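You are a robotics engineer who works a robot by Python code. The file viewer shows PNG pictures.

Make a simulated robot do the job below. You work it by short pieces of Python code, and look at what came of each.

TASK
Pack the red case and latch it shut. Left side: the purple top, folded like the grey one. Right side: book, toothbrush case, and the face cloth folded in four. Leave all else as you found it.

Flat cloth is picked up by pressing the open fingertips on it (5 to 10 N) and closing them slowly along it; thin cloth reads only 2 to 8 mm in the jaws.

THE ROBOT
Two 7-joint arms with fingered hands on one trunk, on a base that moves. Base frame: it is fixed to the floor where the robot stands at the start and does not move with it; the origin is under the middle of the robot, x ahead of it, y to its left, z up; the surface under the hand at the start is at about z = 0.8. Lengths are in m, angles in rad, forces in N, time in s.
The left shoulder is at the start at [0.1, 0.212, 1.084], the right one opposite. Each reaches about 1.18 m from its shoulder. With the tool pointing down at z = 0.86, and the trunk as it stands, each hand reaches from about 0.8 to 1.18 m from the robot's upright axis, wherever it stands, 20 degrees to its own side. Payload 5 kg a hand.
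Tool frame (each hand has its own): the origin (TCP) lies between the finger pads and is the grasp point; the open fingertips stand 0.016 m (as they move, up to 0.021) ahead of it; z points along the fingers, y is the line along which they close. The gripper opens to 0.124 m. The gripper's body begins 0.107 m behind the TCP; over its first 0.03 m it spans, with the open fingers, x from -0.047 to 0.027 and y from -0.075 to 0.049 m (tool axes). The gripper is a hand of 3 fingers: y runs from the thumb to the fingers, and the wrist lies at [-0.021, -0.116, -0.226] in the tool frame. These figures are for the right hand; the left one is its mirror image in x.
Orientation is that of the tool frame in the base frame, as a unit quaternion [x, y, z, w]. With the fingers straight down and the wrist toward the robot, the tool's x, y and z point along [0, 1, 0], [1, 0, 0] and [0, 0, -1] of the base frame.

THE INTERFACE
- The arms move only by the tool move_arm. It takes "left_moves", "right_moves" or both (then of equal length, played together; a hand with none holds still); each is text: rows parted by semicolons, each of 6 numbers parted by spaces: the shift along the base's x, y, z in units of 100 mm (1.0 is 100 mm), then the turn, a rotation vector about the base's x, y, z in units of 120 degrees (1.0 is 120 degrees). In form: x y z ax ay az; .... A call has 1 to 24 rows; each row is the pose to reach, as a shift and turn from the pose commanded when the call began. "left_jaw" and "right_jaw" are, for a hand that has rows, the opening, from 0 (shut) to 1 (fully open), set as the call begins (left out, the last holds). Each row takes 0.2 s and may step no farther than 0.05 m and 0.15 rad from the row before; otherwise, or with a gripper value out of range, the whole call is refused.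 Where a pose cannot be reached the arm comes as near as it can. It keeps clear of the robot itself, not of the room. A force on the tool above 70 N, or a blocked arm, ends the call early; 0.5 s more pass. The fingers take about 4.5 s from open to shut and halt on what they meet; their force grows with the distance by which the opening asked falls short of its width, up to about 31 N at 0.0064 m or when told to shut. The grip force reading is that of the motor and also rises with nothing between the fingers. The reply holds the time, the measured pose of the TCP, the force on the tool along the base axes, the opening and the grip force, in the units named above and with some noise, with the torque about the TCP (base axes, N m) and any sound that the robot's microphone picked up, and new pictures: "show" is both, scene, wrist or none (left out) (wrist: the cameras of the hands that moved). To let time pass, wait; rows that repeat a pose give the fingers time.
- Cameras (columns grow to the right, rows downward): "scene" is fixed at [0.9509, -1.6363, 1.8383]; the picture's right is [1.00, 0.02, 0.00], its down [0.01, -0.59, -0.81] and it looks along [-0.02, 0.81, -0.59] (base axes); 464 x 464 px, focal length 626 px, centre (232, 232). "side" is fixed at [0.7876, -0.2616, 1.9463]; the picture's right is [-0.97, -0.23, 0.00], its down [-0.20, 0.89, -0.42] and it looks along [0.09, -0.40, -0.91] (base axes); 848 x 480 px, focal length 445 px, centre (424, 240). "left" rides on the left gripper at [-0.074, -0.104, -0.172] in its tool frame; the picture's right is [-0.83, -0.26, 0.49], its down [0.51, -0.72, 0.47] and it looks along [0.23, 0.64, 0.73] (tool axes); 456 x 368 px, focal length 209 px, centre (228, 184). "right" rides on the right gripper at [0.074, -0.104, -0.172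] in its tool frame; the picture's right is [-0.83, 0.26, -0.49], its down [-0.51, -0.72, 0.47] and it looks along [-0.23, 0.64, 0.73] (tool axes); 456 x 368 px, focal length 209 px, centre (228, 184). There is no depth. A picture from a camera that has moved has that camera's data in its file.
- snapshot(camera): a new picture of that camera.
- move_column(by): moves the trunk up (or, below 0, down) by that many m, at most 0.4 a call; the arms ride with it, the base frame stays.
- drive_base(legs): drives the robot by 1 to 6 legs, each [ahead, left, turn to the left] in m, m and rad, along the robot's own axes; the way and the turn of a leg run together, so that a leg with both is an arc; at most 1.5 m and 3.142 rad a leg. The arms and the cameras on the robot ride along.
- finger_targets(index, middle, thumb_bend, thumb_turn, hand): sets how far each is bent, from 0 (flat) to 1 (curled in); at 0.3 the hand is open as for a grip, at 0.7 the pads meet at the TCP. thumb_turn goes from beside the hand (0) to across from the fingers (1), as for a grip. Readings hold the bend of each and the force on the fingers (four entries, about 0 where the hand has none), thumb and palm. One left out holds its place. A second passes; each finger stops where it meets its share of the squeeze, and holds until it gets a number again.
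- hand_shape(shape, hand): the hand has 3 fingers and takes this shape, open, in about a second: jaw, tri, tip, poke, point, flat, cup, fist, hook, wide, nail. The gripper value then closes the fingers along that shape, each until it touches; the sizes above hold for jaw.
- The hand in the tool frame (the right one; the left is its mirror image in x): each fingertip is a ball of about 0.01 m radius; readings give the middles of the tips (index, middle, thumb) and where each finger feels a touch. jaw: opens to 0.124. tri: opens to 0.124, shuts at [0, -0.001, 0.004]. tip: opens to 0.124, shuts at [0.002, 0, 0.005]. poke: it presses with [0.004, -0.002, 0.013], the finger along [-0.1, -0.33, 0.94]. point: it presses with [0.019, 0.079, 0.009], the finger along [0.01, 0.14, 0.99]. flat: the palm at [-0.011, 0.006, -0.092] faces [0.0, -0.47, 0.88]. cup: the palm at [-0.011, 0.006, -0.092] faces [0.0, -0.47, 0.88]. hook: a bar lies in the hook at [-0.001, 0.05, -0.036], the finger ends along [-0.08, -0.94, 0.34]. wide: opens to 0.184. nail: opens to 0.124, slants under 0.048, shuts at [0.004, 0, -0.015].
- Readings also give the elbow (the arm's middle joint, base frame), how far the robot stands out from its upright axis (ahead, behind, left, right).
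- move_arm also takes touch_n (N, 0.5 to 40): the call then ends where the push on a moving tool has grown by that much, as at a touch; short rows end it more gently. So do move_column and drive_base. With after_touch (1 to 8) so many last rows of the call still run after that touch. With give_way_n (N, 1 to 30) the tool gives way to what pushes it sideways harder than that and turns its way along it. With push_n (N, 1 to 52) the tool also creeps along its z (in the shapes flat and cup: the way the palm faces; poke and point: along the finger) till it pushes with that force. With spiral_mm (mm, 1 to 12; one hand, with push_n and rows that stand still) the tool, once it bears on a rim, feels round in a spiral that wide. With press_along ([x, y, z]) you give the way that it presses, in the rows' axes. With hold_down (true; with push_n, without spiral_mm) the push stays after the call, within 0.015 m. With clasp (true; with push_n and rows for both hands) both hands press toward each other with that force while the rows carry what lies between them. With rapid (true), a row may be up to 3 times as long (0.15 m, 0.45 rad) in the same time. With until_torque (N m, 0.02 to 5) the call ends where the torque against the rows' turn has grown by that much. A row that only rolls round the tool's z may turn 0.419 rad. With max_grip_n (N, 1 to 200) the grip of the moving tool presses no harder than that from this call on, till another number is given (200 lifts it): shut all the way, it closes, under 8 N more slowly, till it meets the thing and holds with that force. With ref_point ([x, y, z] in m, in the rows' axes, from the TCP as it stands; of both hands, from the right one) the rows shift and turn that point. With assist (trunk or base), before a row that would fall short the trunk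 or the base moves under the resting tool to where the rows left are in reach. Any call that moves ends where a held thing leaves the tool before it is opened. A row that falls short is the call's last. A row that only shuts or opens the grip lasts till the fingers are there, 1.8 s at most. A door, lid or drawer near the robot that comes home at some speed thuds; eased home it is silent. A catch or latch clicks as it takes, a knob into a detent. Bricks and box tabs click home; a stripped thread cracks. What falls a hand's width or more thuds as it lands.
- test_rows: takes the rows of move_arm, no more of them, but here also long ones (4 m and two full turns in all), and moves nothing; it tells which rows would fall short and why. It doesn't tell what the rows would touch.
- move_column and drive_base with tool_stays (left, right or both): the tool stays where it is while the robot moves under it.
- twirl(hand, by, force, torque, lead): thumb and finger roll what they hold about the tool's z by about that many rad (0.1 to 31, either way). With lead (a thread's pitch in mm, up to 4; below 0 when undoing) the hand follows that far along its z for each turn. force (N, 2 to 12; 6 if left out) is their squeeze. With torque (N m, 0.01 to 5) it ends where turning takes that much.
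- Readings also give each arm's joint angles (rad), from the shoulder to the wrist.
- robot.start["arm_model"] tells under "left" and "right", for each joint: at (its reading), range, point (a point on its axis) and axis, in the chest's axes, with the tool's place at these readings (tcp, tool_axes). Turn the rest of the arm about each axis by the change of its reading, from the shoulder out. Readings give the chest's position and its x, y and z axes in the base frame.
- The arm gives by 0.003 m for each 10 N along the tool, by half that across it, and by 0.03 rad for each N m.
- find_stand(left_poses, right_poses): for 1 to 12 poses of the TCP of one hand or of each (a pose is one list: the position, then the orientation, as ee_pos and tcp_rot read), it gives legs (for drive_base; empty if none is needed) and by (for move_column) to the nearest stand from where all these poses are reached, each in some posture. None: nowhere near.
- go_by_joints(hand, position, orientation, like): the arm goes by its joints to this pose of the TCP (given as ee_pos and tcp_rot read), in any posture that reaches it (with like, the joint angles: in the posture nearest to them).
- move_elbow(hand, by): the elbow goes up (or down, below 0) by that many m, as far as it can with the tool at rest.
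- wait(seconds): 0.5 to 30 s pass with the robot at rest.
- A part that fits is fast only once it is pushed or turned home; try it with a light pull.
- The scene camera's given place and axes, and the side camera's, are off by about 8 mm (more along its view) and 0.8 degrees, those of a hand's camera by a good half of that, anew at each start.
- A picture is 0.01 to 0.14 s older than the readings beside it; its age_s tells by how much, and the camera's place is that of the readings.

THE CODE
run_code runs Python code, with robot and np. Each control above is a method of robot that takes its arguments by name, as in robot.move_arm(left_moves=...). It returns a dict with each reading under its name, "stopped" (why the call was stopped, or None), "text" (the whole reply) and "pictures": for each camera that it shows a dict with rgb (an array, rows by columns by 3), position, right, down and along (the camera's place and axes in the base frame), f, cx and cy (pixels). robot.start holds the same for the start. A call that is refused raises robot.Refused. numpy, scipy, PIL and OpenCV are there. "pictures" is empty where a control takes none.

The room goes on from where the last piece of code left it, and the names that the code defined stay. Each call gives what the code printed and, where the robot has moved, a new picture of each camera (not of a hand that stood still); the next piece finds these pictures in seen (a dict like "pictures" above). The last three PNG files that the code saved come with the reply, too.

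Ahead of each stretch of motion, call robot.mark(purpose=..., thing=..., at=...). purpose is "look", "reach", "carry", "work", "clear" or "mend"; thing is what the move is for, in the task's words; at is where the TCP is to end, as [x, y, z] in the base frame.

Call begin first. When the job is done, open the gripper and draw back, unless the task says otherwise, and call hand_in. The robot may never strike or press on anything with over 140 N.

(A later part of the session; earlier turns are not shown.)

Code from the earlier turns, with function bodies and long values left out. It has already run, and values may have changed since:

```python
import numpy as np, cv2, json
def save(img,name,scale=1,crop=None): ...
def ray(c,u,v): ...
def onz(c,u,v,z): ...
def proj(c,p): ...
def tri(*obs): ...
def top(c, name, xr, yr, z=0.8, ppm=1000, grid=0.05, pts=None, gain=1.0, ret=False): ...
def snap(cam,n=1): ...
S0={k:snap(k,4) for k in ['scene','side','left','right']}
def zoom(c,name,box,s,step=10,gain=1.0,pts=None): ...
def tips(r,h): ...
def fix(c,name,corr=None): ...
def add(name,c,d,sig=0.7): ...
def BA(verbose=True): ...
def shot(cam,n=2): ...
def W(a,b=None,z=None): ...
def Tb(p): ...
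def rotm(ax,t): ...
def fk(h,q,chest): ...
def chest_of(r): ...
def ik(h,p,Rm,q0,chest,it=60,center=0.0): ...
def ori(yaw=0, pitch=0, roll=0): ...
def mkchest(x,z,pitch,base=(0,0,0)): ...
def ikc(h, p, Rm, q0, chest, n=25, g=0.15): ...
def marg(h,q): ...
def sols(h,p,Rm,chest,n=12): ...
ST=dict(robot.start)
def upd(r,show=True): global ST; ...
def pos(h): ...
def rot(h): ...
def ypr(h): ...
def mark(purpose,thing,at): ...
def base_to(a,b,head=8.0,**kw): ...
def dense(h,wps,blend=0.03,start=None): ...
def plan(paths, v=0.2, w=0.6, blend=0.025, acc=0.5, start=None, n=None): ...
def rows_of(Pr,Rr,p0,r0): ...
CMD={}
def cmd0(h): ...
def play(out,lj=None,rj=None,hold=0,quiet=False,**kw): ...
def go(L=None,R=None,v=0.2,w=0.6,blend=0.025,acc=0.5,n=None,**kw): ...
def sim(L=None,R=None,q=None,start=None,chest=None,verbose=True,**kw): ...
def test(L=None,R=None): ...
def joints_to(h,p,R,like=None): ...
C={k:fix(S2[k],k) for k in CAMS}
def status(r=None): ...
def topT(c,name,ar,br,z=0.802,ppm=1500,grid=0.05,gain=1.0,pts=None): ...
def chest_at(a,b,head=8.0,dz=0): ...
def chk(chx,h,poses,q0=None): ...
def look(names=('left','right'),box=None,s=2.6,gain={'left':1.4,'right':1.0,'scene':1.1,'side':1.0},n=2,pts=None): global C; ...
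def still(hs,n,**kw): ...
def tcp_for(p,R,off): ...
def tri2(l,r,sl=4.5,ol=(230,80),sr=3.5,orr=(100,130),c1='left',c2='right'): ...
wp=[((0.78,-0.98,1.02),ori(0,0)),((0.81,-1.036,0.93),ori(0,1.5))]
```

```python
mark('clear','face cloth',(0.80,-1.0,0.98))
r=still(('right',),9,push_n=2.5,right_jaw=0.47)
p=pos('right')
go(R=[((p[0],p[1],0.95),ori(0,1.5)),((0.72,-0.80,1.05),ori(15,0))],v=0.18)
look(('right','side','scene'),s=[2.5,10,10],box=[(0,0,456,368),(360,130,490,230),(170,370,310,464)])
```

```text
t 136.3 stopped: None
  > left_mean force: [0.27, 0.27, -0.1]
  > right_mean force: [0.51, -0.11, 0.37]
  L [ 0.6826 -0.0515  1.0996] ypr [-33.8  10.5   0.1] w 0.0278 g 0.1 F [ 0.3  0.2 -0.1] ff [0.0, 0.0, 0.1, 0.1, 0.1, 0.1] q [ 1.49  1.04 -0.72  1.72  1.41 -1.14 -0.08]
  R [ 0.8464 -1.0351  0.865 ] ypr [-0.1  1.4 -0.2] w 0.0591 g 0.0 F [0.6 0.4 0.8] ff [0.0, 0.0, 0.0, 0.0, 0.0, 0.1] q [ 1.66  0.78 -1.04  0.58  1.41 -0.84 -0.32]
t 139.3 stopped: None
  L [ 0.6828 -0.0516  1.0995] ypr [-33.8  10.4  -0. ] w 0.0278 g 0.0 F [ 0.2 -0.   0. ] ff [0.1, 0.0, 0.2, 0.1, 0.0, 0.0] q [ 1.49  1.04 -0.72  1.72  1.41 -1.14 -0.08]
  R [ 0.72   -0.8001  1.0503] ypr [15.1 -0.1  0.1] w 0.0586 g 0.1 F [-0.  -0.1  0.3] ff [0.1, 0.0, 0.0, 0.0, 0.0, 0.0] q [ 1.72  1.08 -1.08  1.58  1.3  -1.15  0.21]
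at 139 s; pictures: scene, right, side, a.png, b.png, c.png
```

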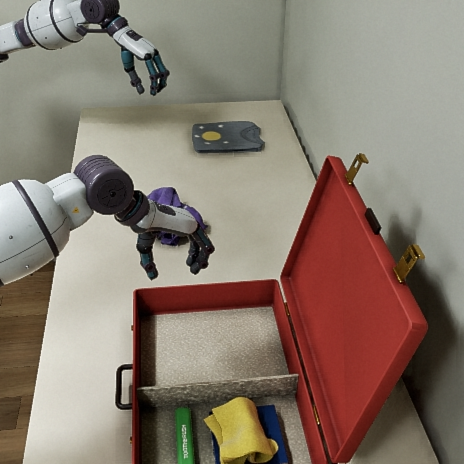

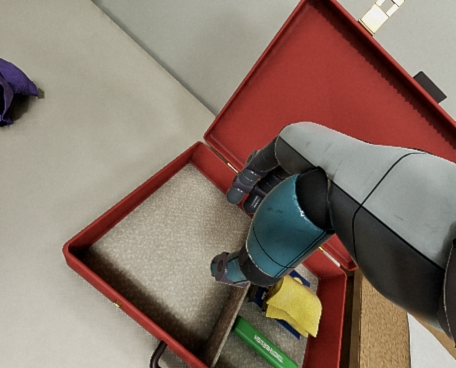

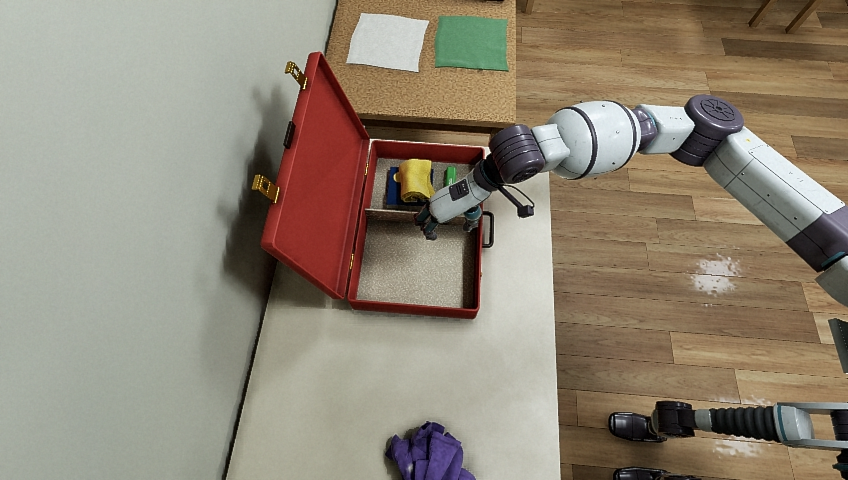

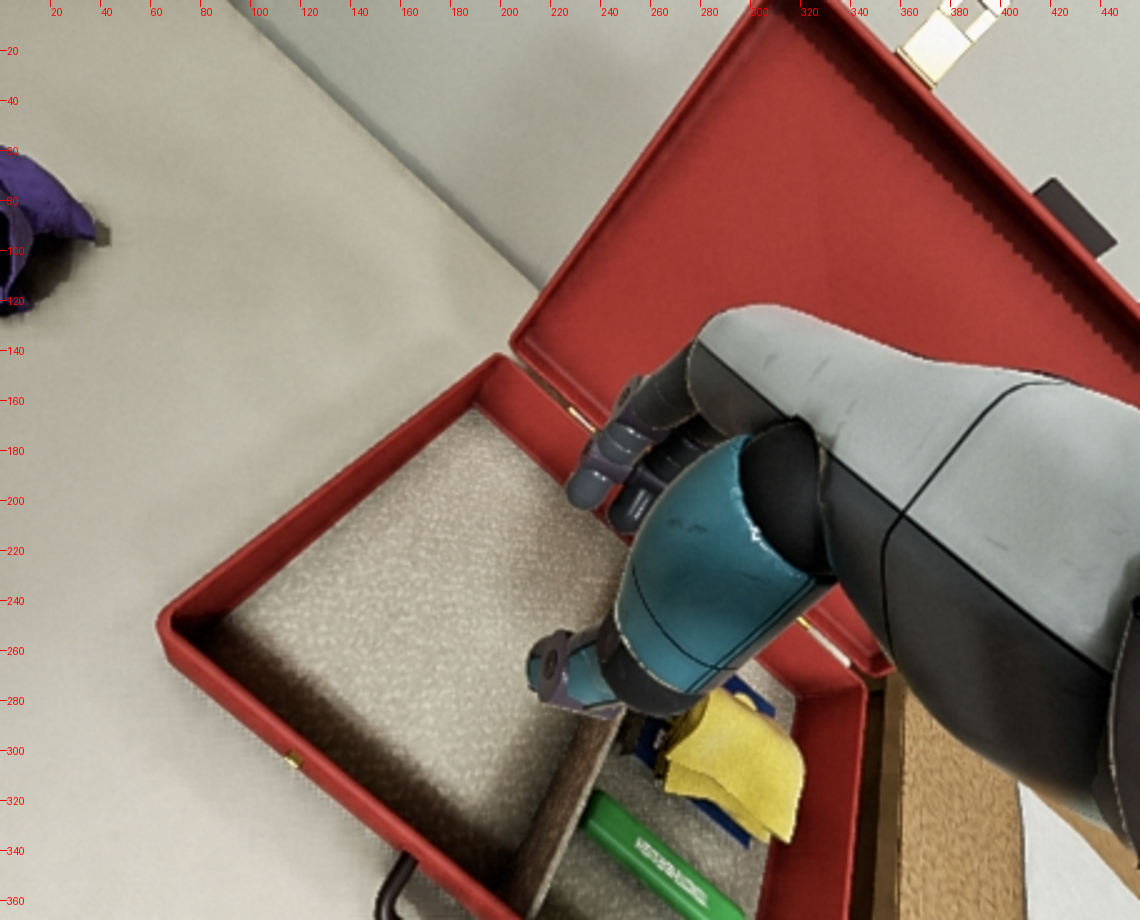

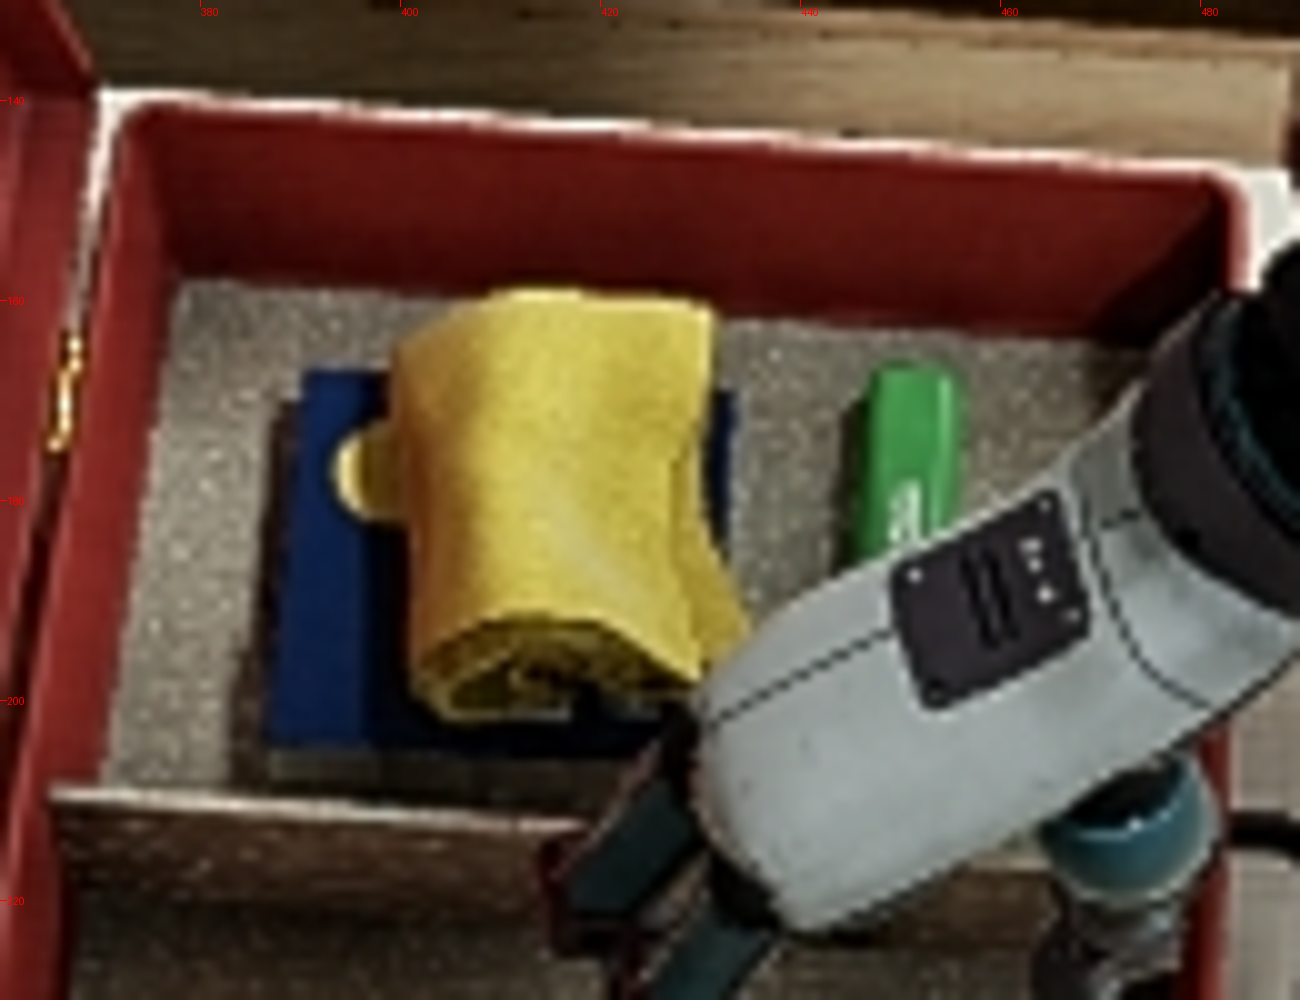

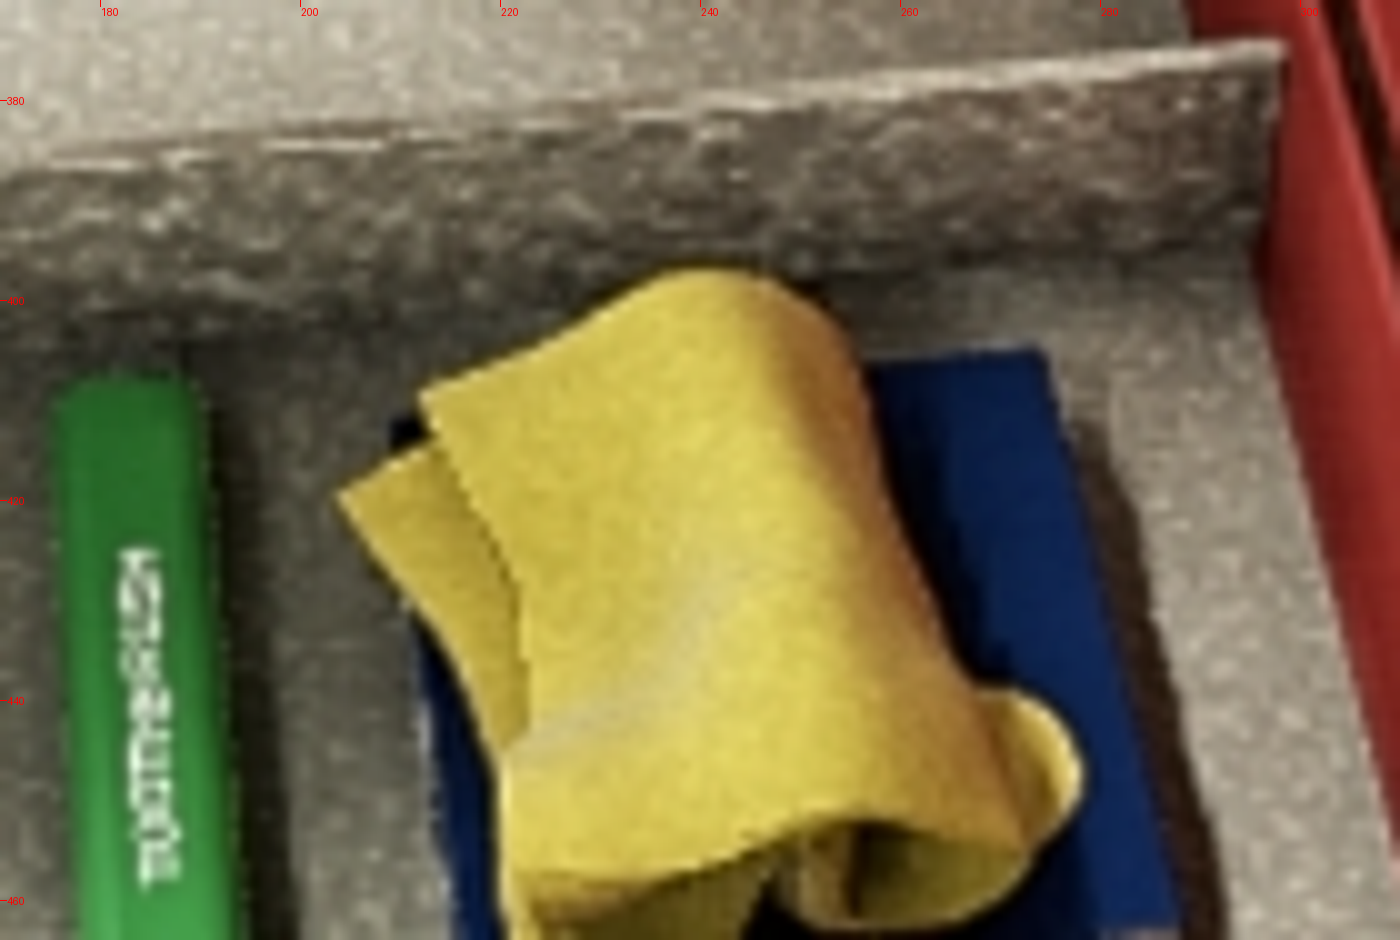

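```python
def t3(**kw):
    p,e=tri(*[(C[k],*uv) for k,uv in kw.items()]);return Tb(p).round(4),np.round(e,4)
print('apexL',t3(side=(414,191.3),scene=(241,397)))
print('top corner L',t3(side=(430,197.5),scene=(212,409.5),right=(266,302.5)))
print('2nd corner L',t3(side=(435,193),scene=(203.5,419.5),right=(266,315)))
print('top corner R',t3(side=(431.5,161),scene=(220.5,458),right=(316,336.5)))
print('fold R',t3(side=(399.5,165),scene=(272.5,453)))
print('fold L',t3(side=(401,196),scene=(257,406)))
print('book',t3(side=(386.5,204.5),scene=(274,405)))
```

```text
apexL (array([ 0.8282, -0.9909,  0.8834]), array([0.005, 0.005]))
top corner L (array([ 0.7791, -0.9896,  0.854 ]), array([0.0016, 0.0007, 0.0021]))
2nd corner L (array([ 0.7638, -1.0059,  0.8475]), array([0.0047, 0.0029, 0.0045]))
top corner R (array([ 0.7844, -1.1044,  0.8697]), array([0.0014, 0.0022, 0.0033]))
fold R (array([ 0.8765, -1.0943,  0.8516]), array([0.0002, 0.0002]))
fold L (array([ 0.8628, -0.9905,  0.8523]), array([0.0019, 0.0019]))
book (array([ 0.902 , -0.9728,  0.8278]), array([0.0001, 0.0001]))
at 139 s; pictures: none, as the robot has not moved
```

```python
mark('mend','face cloth',(0.795,-1.04,0.86))
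go(R=[((0.80,-1.0,0.98),ori(3,0)),((0.828,-1.042,0.897),ori(0,1.5))],v=0.2,rj=0.08,quiet=True)
go(R=[((0.808,-1.042,0.878),ori(0,1.5)),((0.793,-1.042,0.862),ori(0,1.5))],v=0.04,blend=0.004)
look(('right','side','scene'),s=[3.5,10,10],box=[(100,130,330,330),(360,130,490,230),(170,370,310,464)])
```

```text
t 144.3 stopped: None
  L [ 0.6828 -0.0515  1.0994] ypr [-33.8  10.5   0.1] w 0.0278 g 0.1 F [ 0.3  0.1 -0.2] ff [0.1, 0.0, 0.0, 0.0, 0.1, 0.0] q [ 1.49  1.04 -0.72  1.72  1.41 -1.14 -0.08]
  R [ 0.793  -1.042   0.8622] ypr [0.3 1.6 0. ] w 0.0108 g 0.2 F [ 1.2 -0.2  0.9] ff [0.0, 0.0, 0.1, 0.0, 0.1, 0.0] q [ 1.56  0.96 -1.06  0.89  1.4  -0.83 -0.17]
at 144 s; pictures: scene, right, side, a.png, b.png, c.png
```

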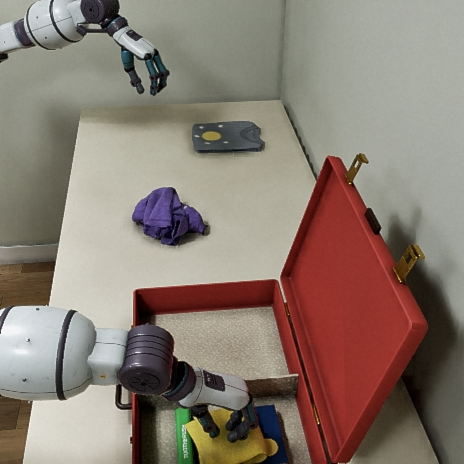

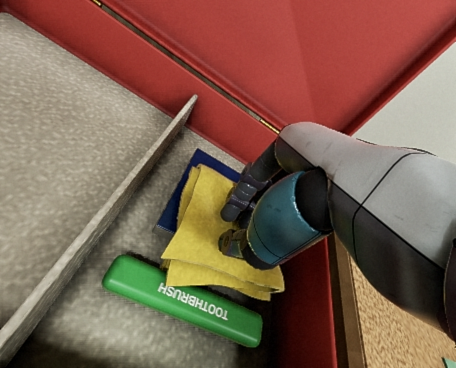

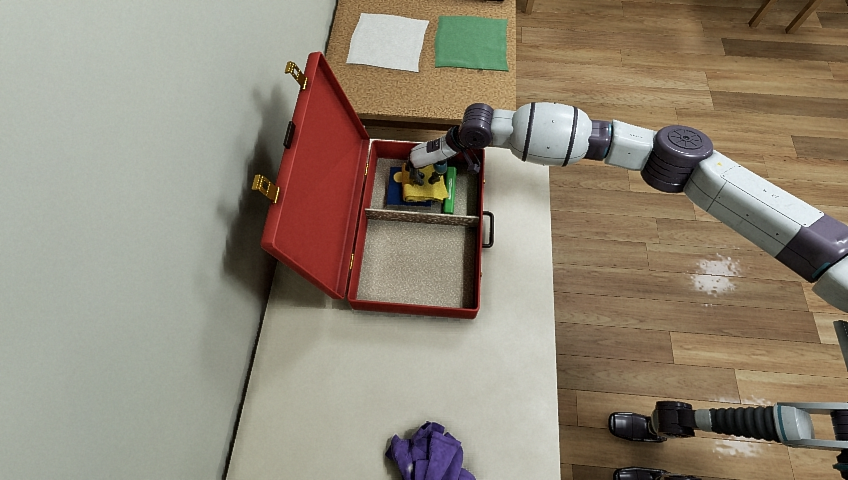

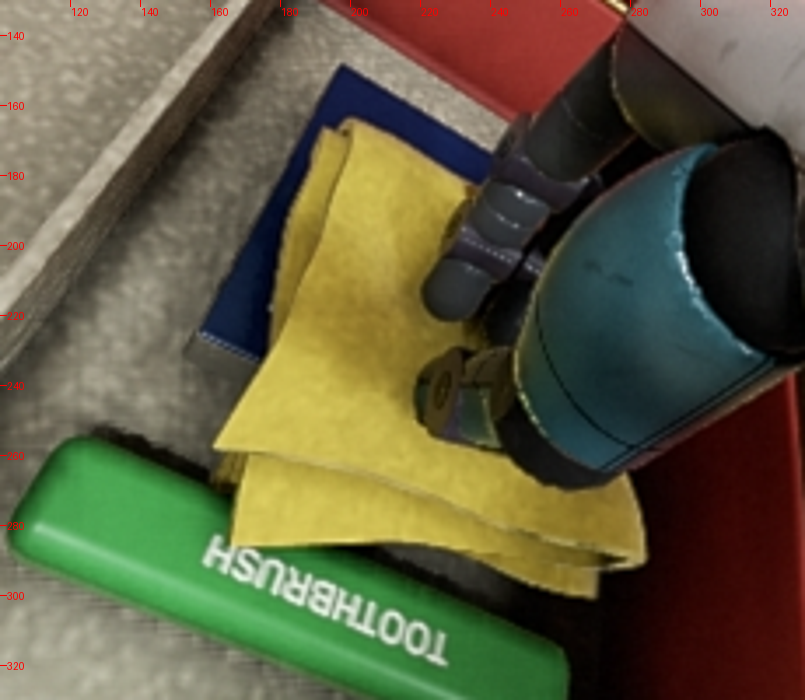

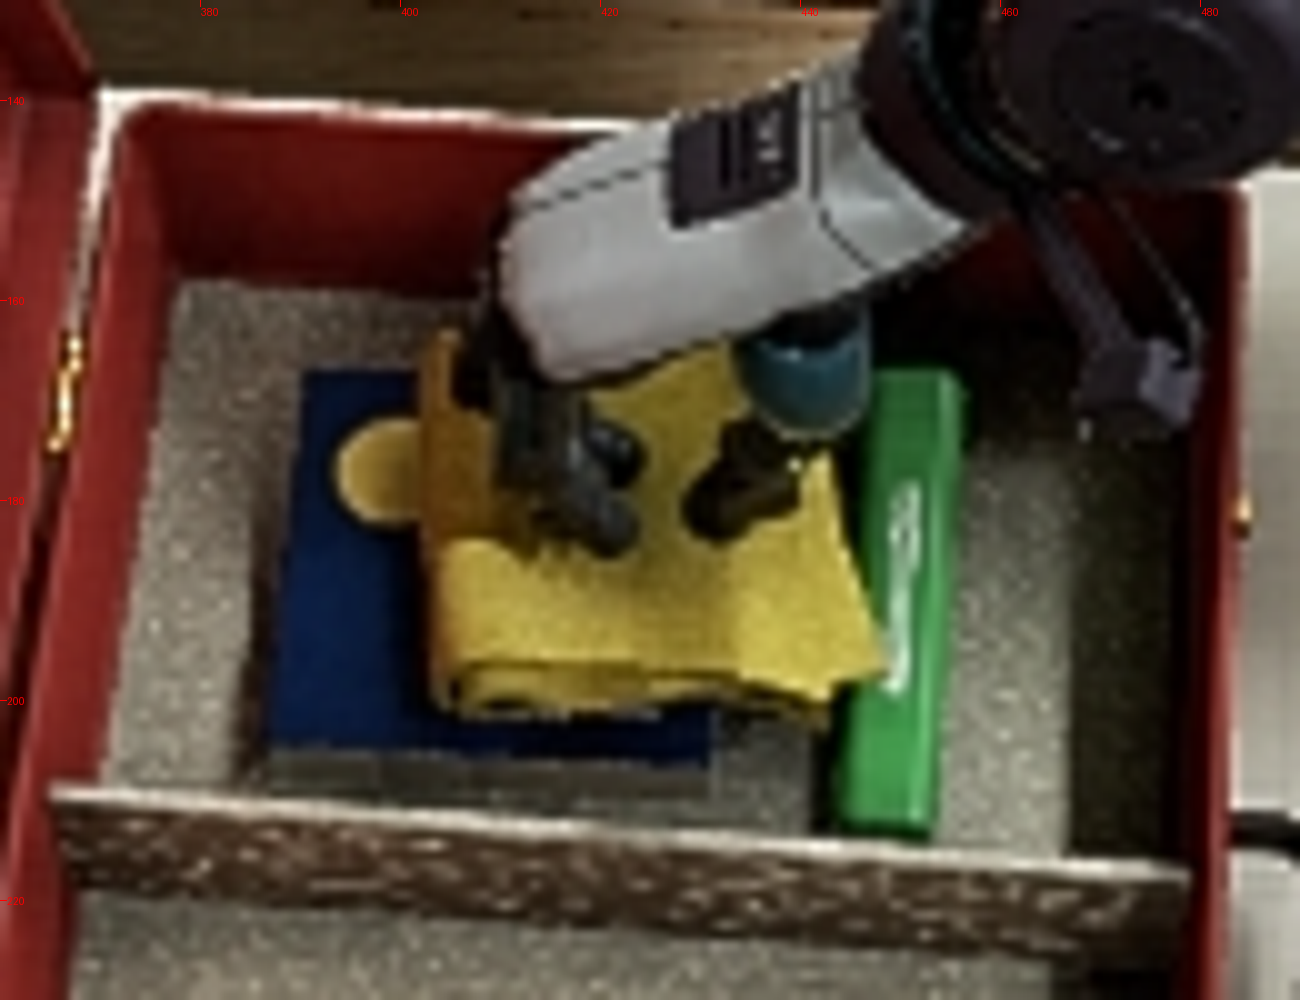

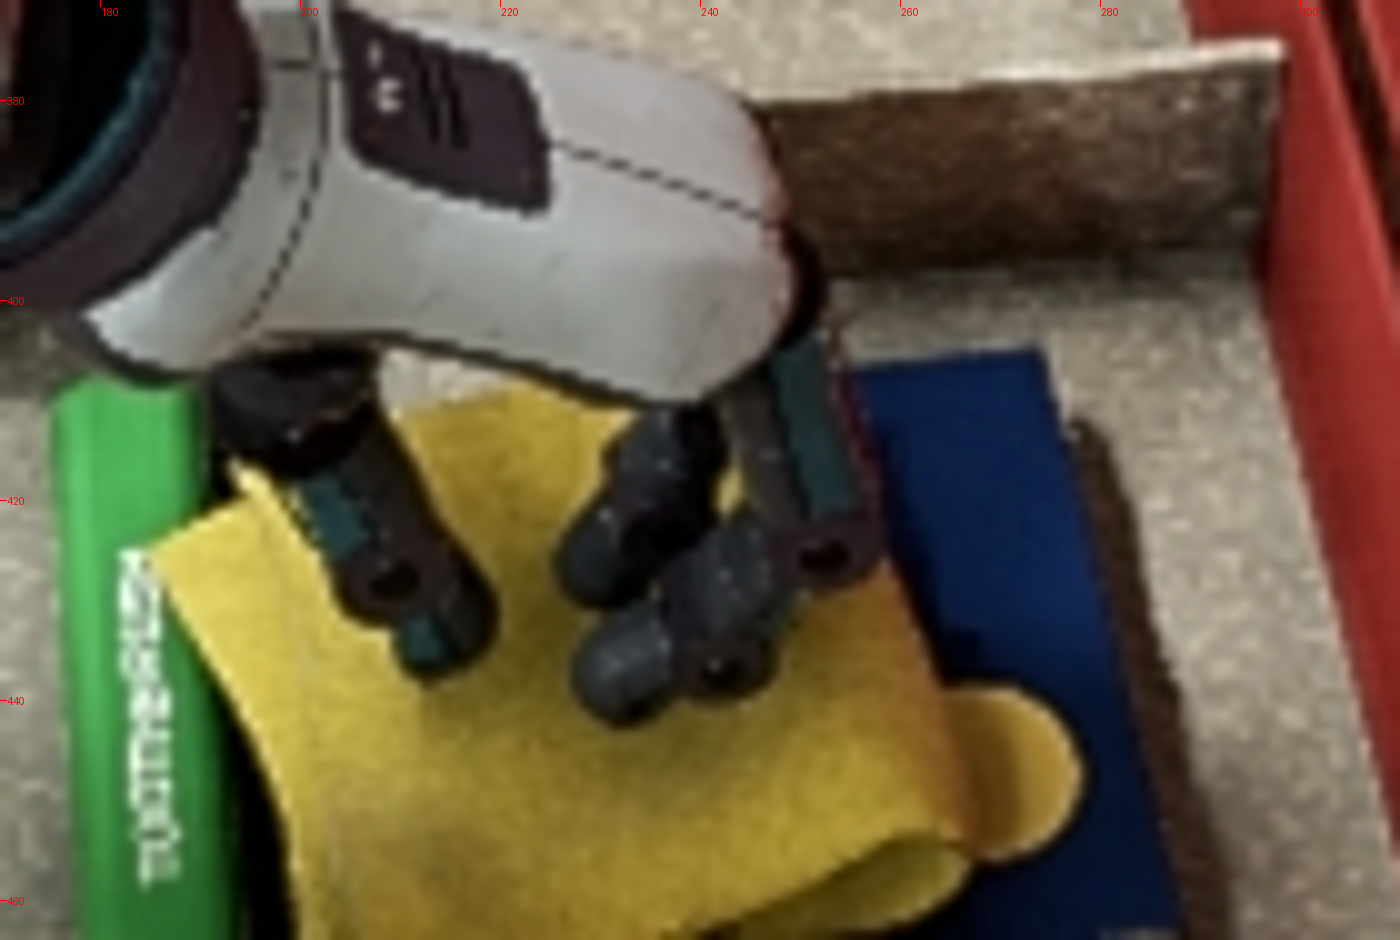

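```python
go(R=[((0.829,-1.034,0.861),ori(0,1.5))],v=0.04,quiet=True)
mark('clear','face cloth',(0.68,-0.62,1.05))
go(R=[((0.829,-1.034,0.96),ori(0,0)),((0.68,-0.60,1.03),ori(25,0))],v=0.22,rj=0.3)
look(('right','side','scene'),s=[2.5,10,10],box=[(0,0,456,368),(360,130,490,230),(170,370,310,464)])
```

```text
t 149.3 stopped: None
  L [ 0.6826 -0.0516  1.0995] ypr [-33.8  10.4  -0. ] w 0.0278 g 0.0 F [0.  0.  0.2] ff [0.0, 0.0, 0.0, 0.1, 0.0, 0.1] q [ 1.49  1.04 -0.72  1.72  1.41 -1.14 -0.08]
  R [ 0.6799 -0.5994  1.0308] ypr [25.   0.1 -0.1] w 0.0362 g 0.0 F [ 0.7 -0.4  0. ] ff [0.1, 0.0, 0.0, 0.1, 0.1, 0.0] q [ 1.72  0.92 -1.15  1.81  1.18 -1.18  0.42]
at 149 s; pictures: scene, right, side, a.png, b.png, c.png
```

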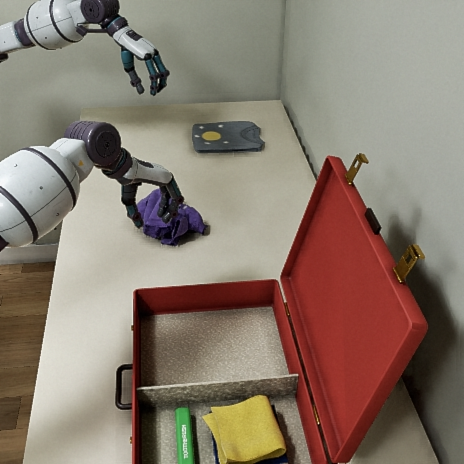

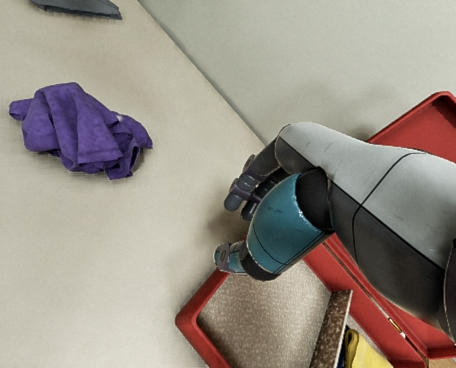

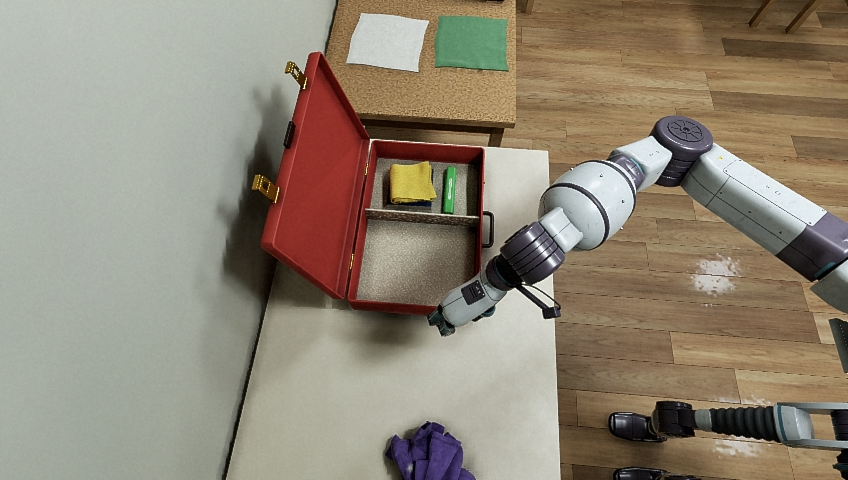

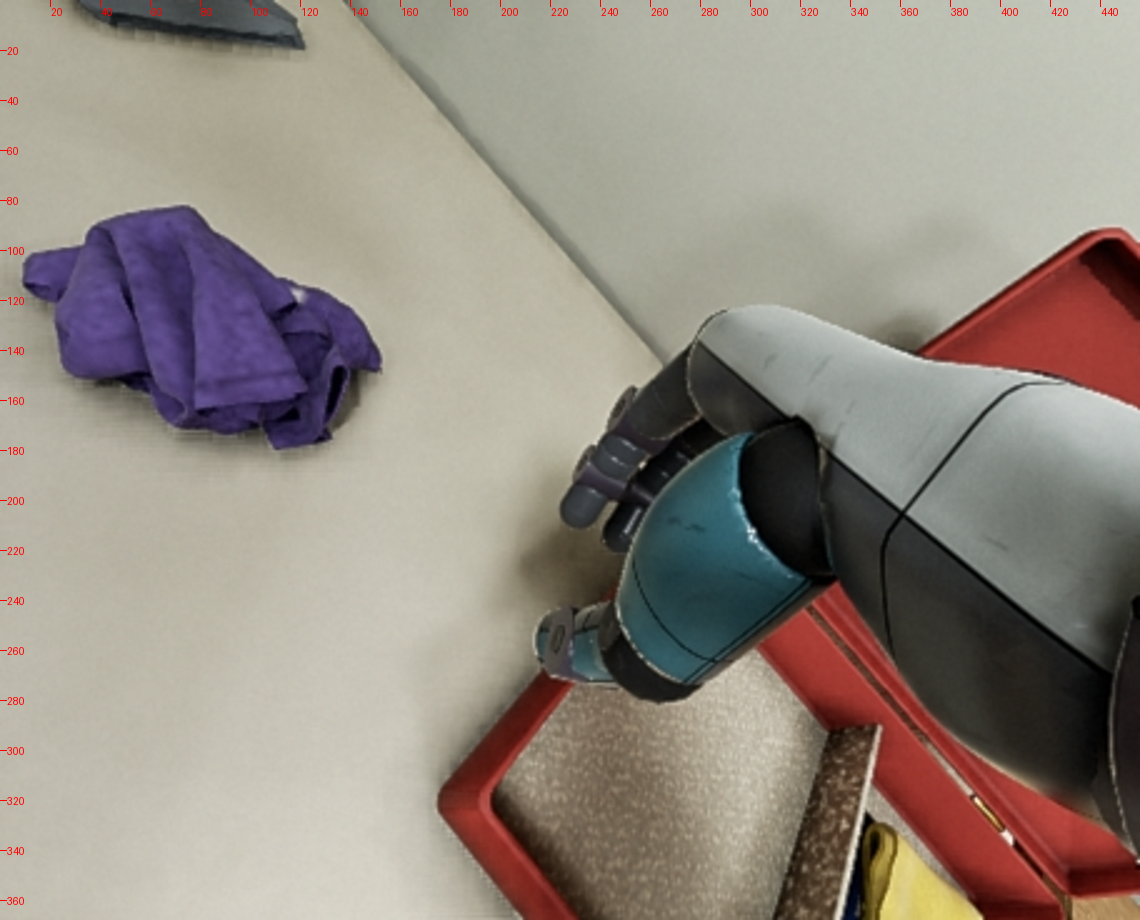

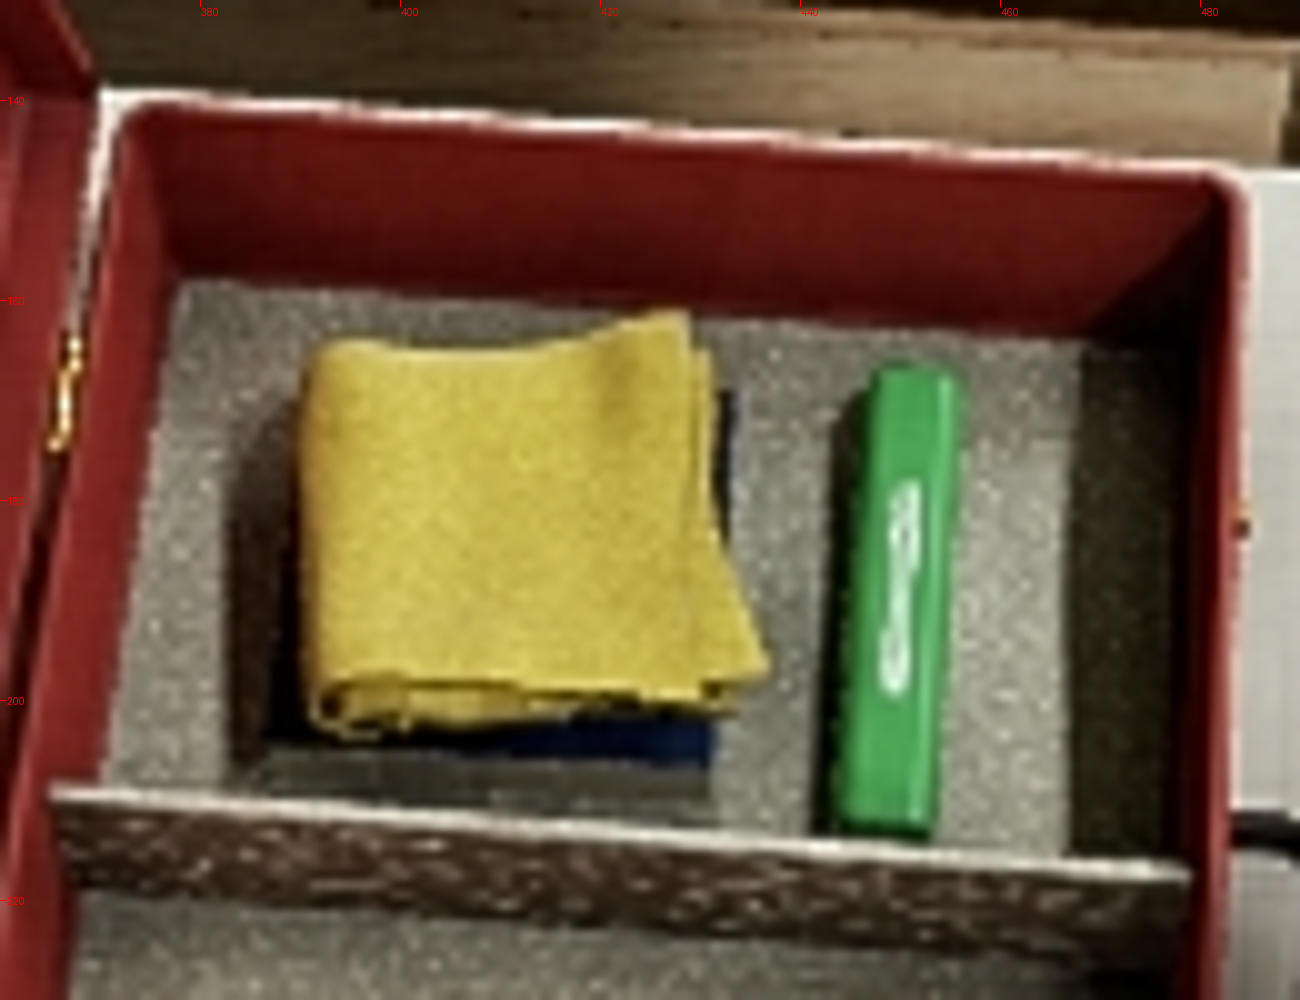

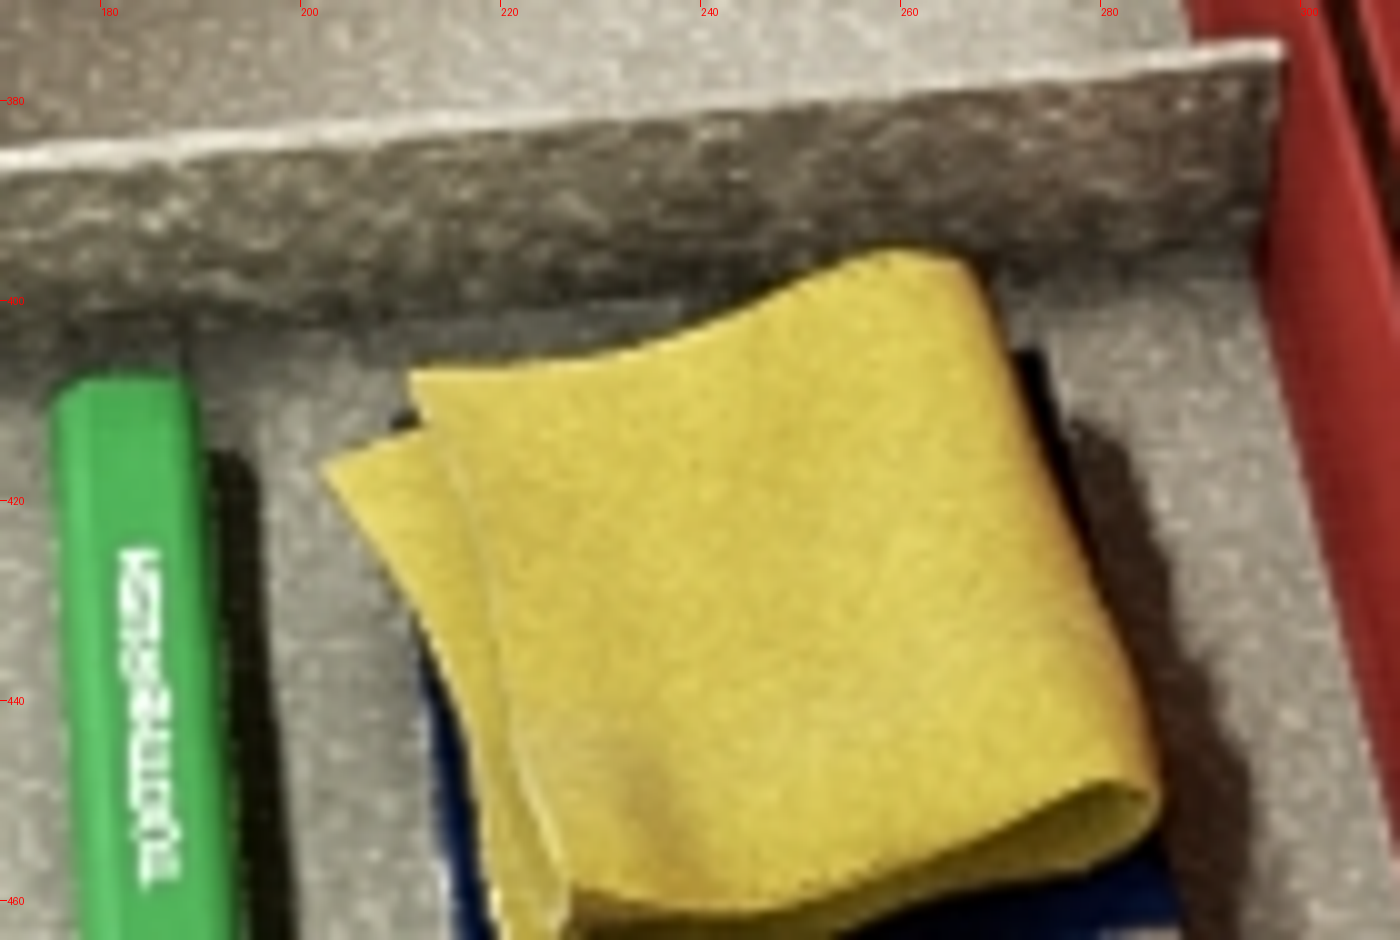

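```python
C['left']=shot('left',6);C['right']=shot('right',6);C['side']=shot('side',6)
def enh(c,name,box,s,gain=1.8,gam=0.8,step=10,pts=None):
    d=dict(c);x=c['rgb'].astype(float)/255
    d['rgb']=(np.clip(x*gain,0,1)**gam*255).astype(np.uint8);zoom(d,name,box,s,step=step,pts=pts)
enh(C['left'],'a.png',(295,125,420,255),8,gain=2.3)
enh(C['right'],'b.png',(0,70,165,190),7.5,gain=1.5)
enh(C['side'],'c.png',(378,412,485,480),11,gain=1.5)
```

```text
at 149 s; pictures: a.png, b.png, c.png
```

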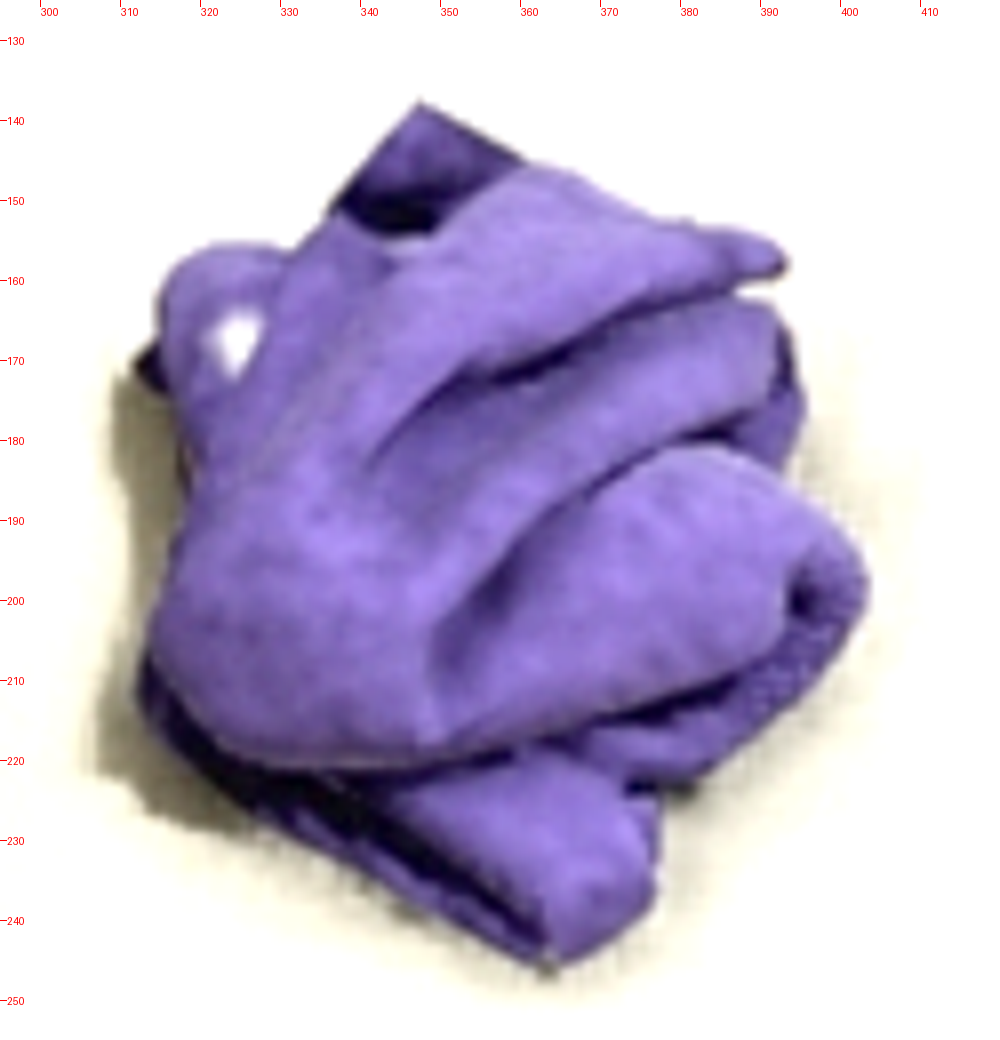

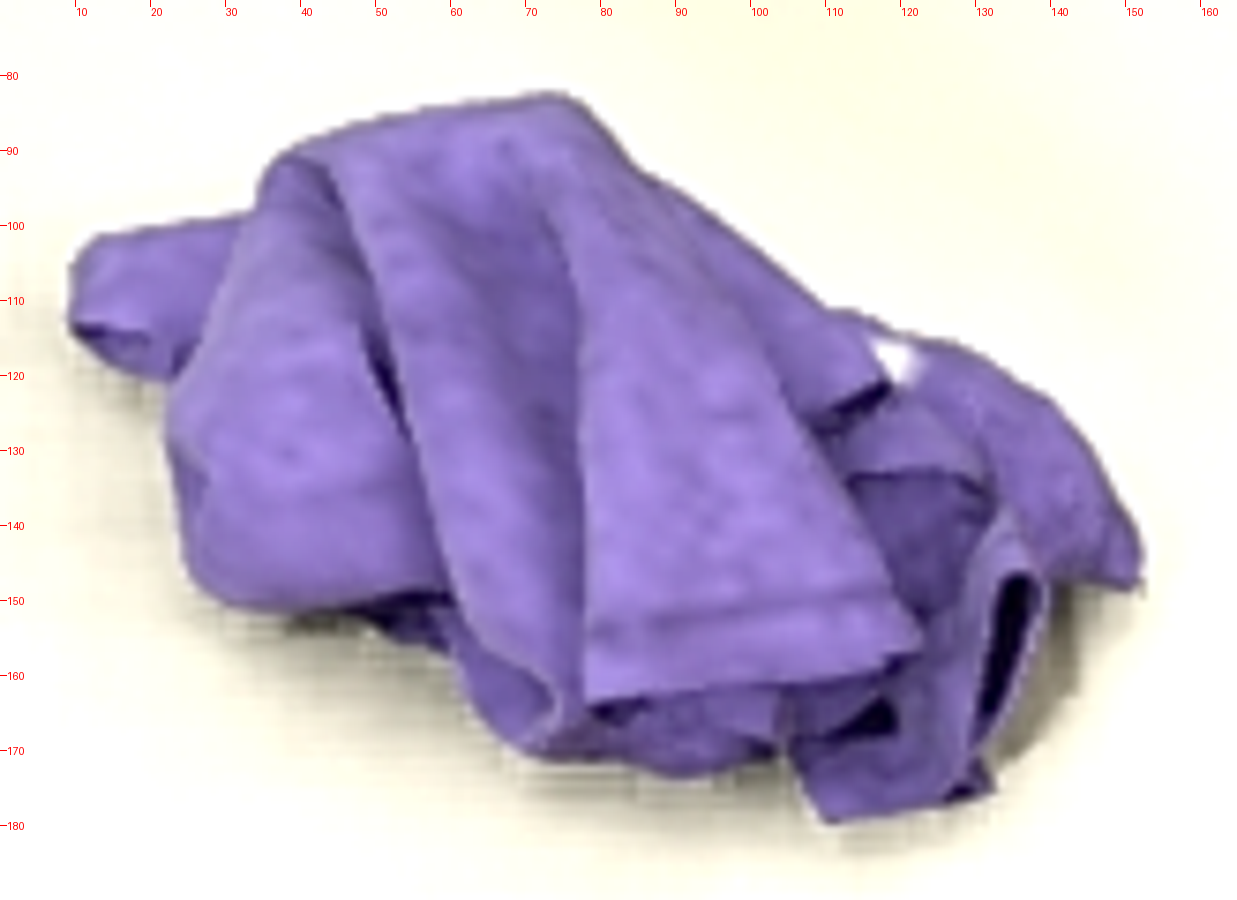

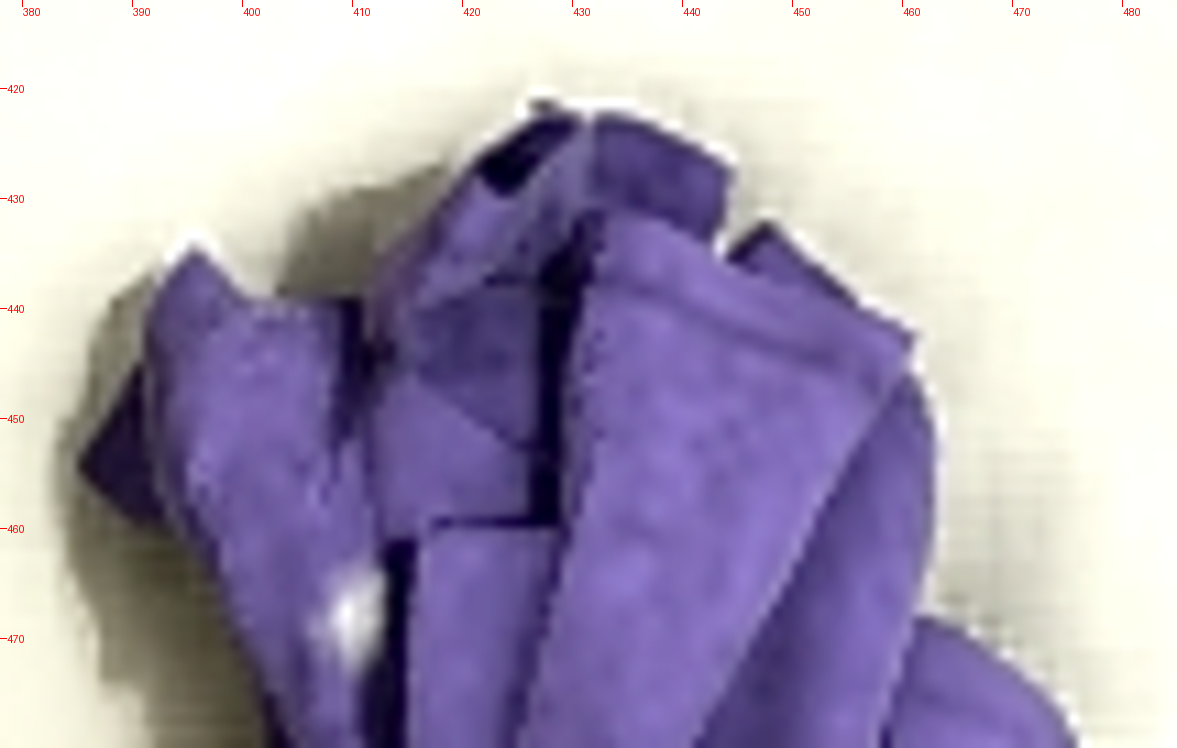

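```python
print('hem near',t3(right=(78,163),side=(461,442.5)),t3(right=(78,163),side=(461,442.5),left=(393,158)))
print('hem far',t3(right=(122.5,156),side=(431.5,431)),t3(right=(122.5,156),side=(431.5,431),left=(361,146)))
print('step',t3(right=(118,120.5),side=(416,460),left=(337,151)))
print('low corner',t3(right=(110,179.5),side=(444.5,427.5)))
print('far tip',t3(right=(152,148),side=(395.5,434.5)))
print('under',t3(right=(104,169),side=(447.5,432.5)))
C['scene']=S0['scene']=fix(S0['scene'],'scene') if not globals().get('_f') else S0['scene'];_f=True
enh(C['scene'],'a.png',(125,180,220,255),12,gain=1.6)
topT(C['right'],'b.png',(0.58,0.88),(-0.46,-0.14),z=0.86,ppm=3000,grid=0.02,gain=1.4)
topT(C['left'],'c.png',(0.58,0.88),(-0.46,-0.14),z=0.86,ppm=3000,grid=0.02,gain=2.0)
```

```text
hem near (array([ 0.6586, -0.3683,  0.8513]), array([0.0009, 0.0009])) (array([ 0.6595, -0.3671,  0.8485]), array([0.0013, 0.0017, 0.0015]))
hem far (array([ 0.7263, -0.386 ,  0.8529]), array([0.0014, 0.0014])) (array([ 0.7265, -0.3859,  0.8528]), array([0.0014, 0.0013, 0.0003]))
step (array([ 0.7512, -0.331 ,  0.8852]), array([0.004 , 0.0071, 0.0051]))
low corner (array([ 0.6967, -0.398 ,  0.8091]), array([0., 0.]))
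far tip (array([ 0.81  , -0.3731,  0.8172]), array([0., 0.]))
under (array([ 0.6902, -0.3872,  0.8363]), array([0., 0.]))
at 149 s; pictures: a.png, b.png, c.png
```

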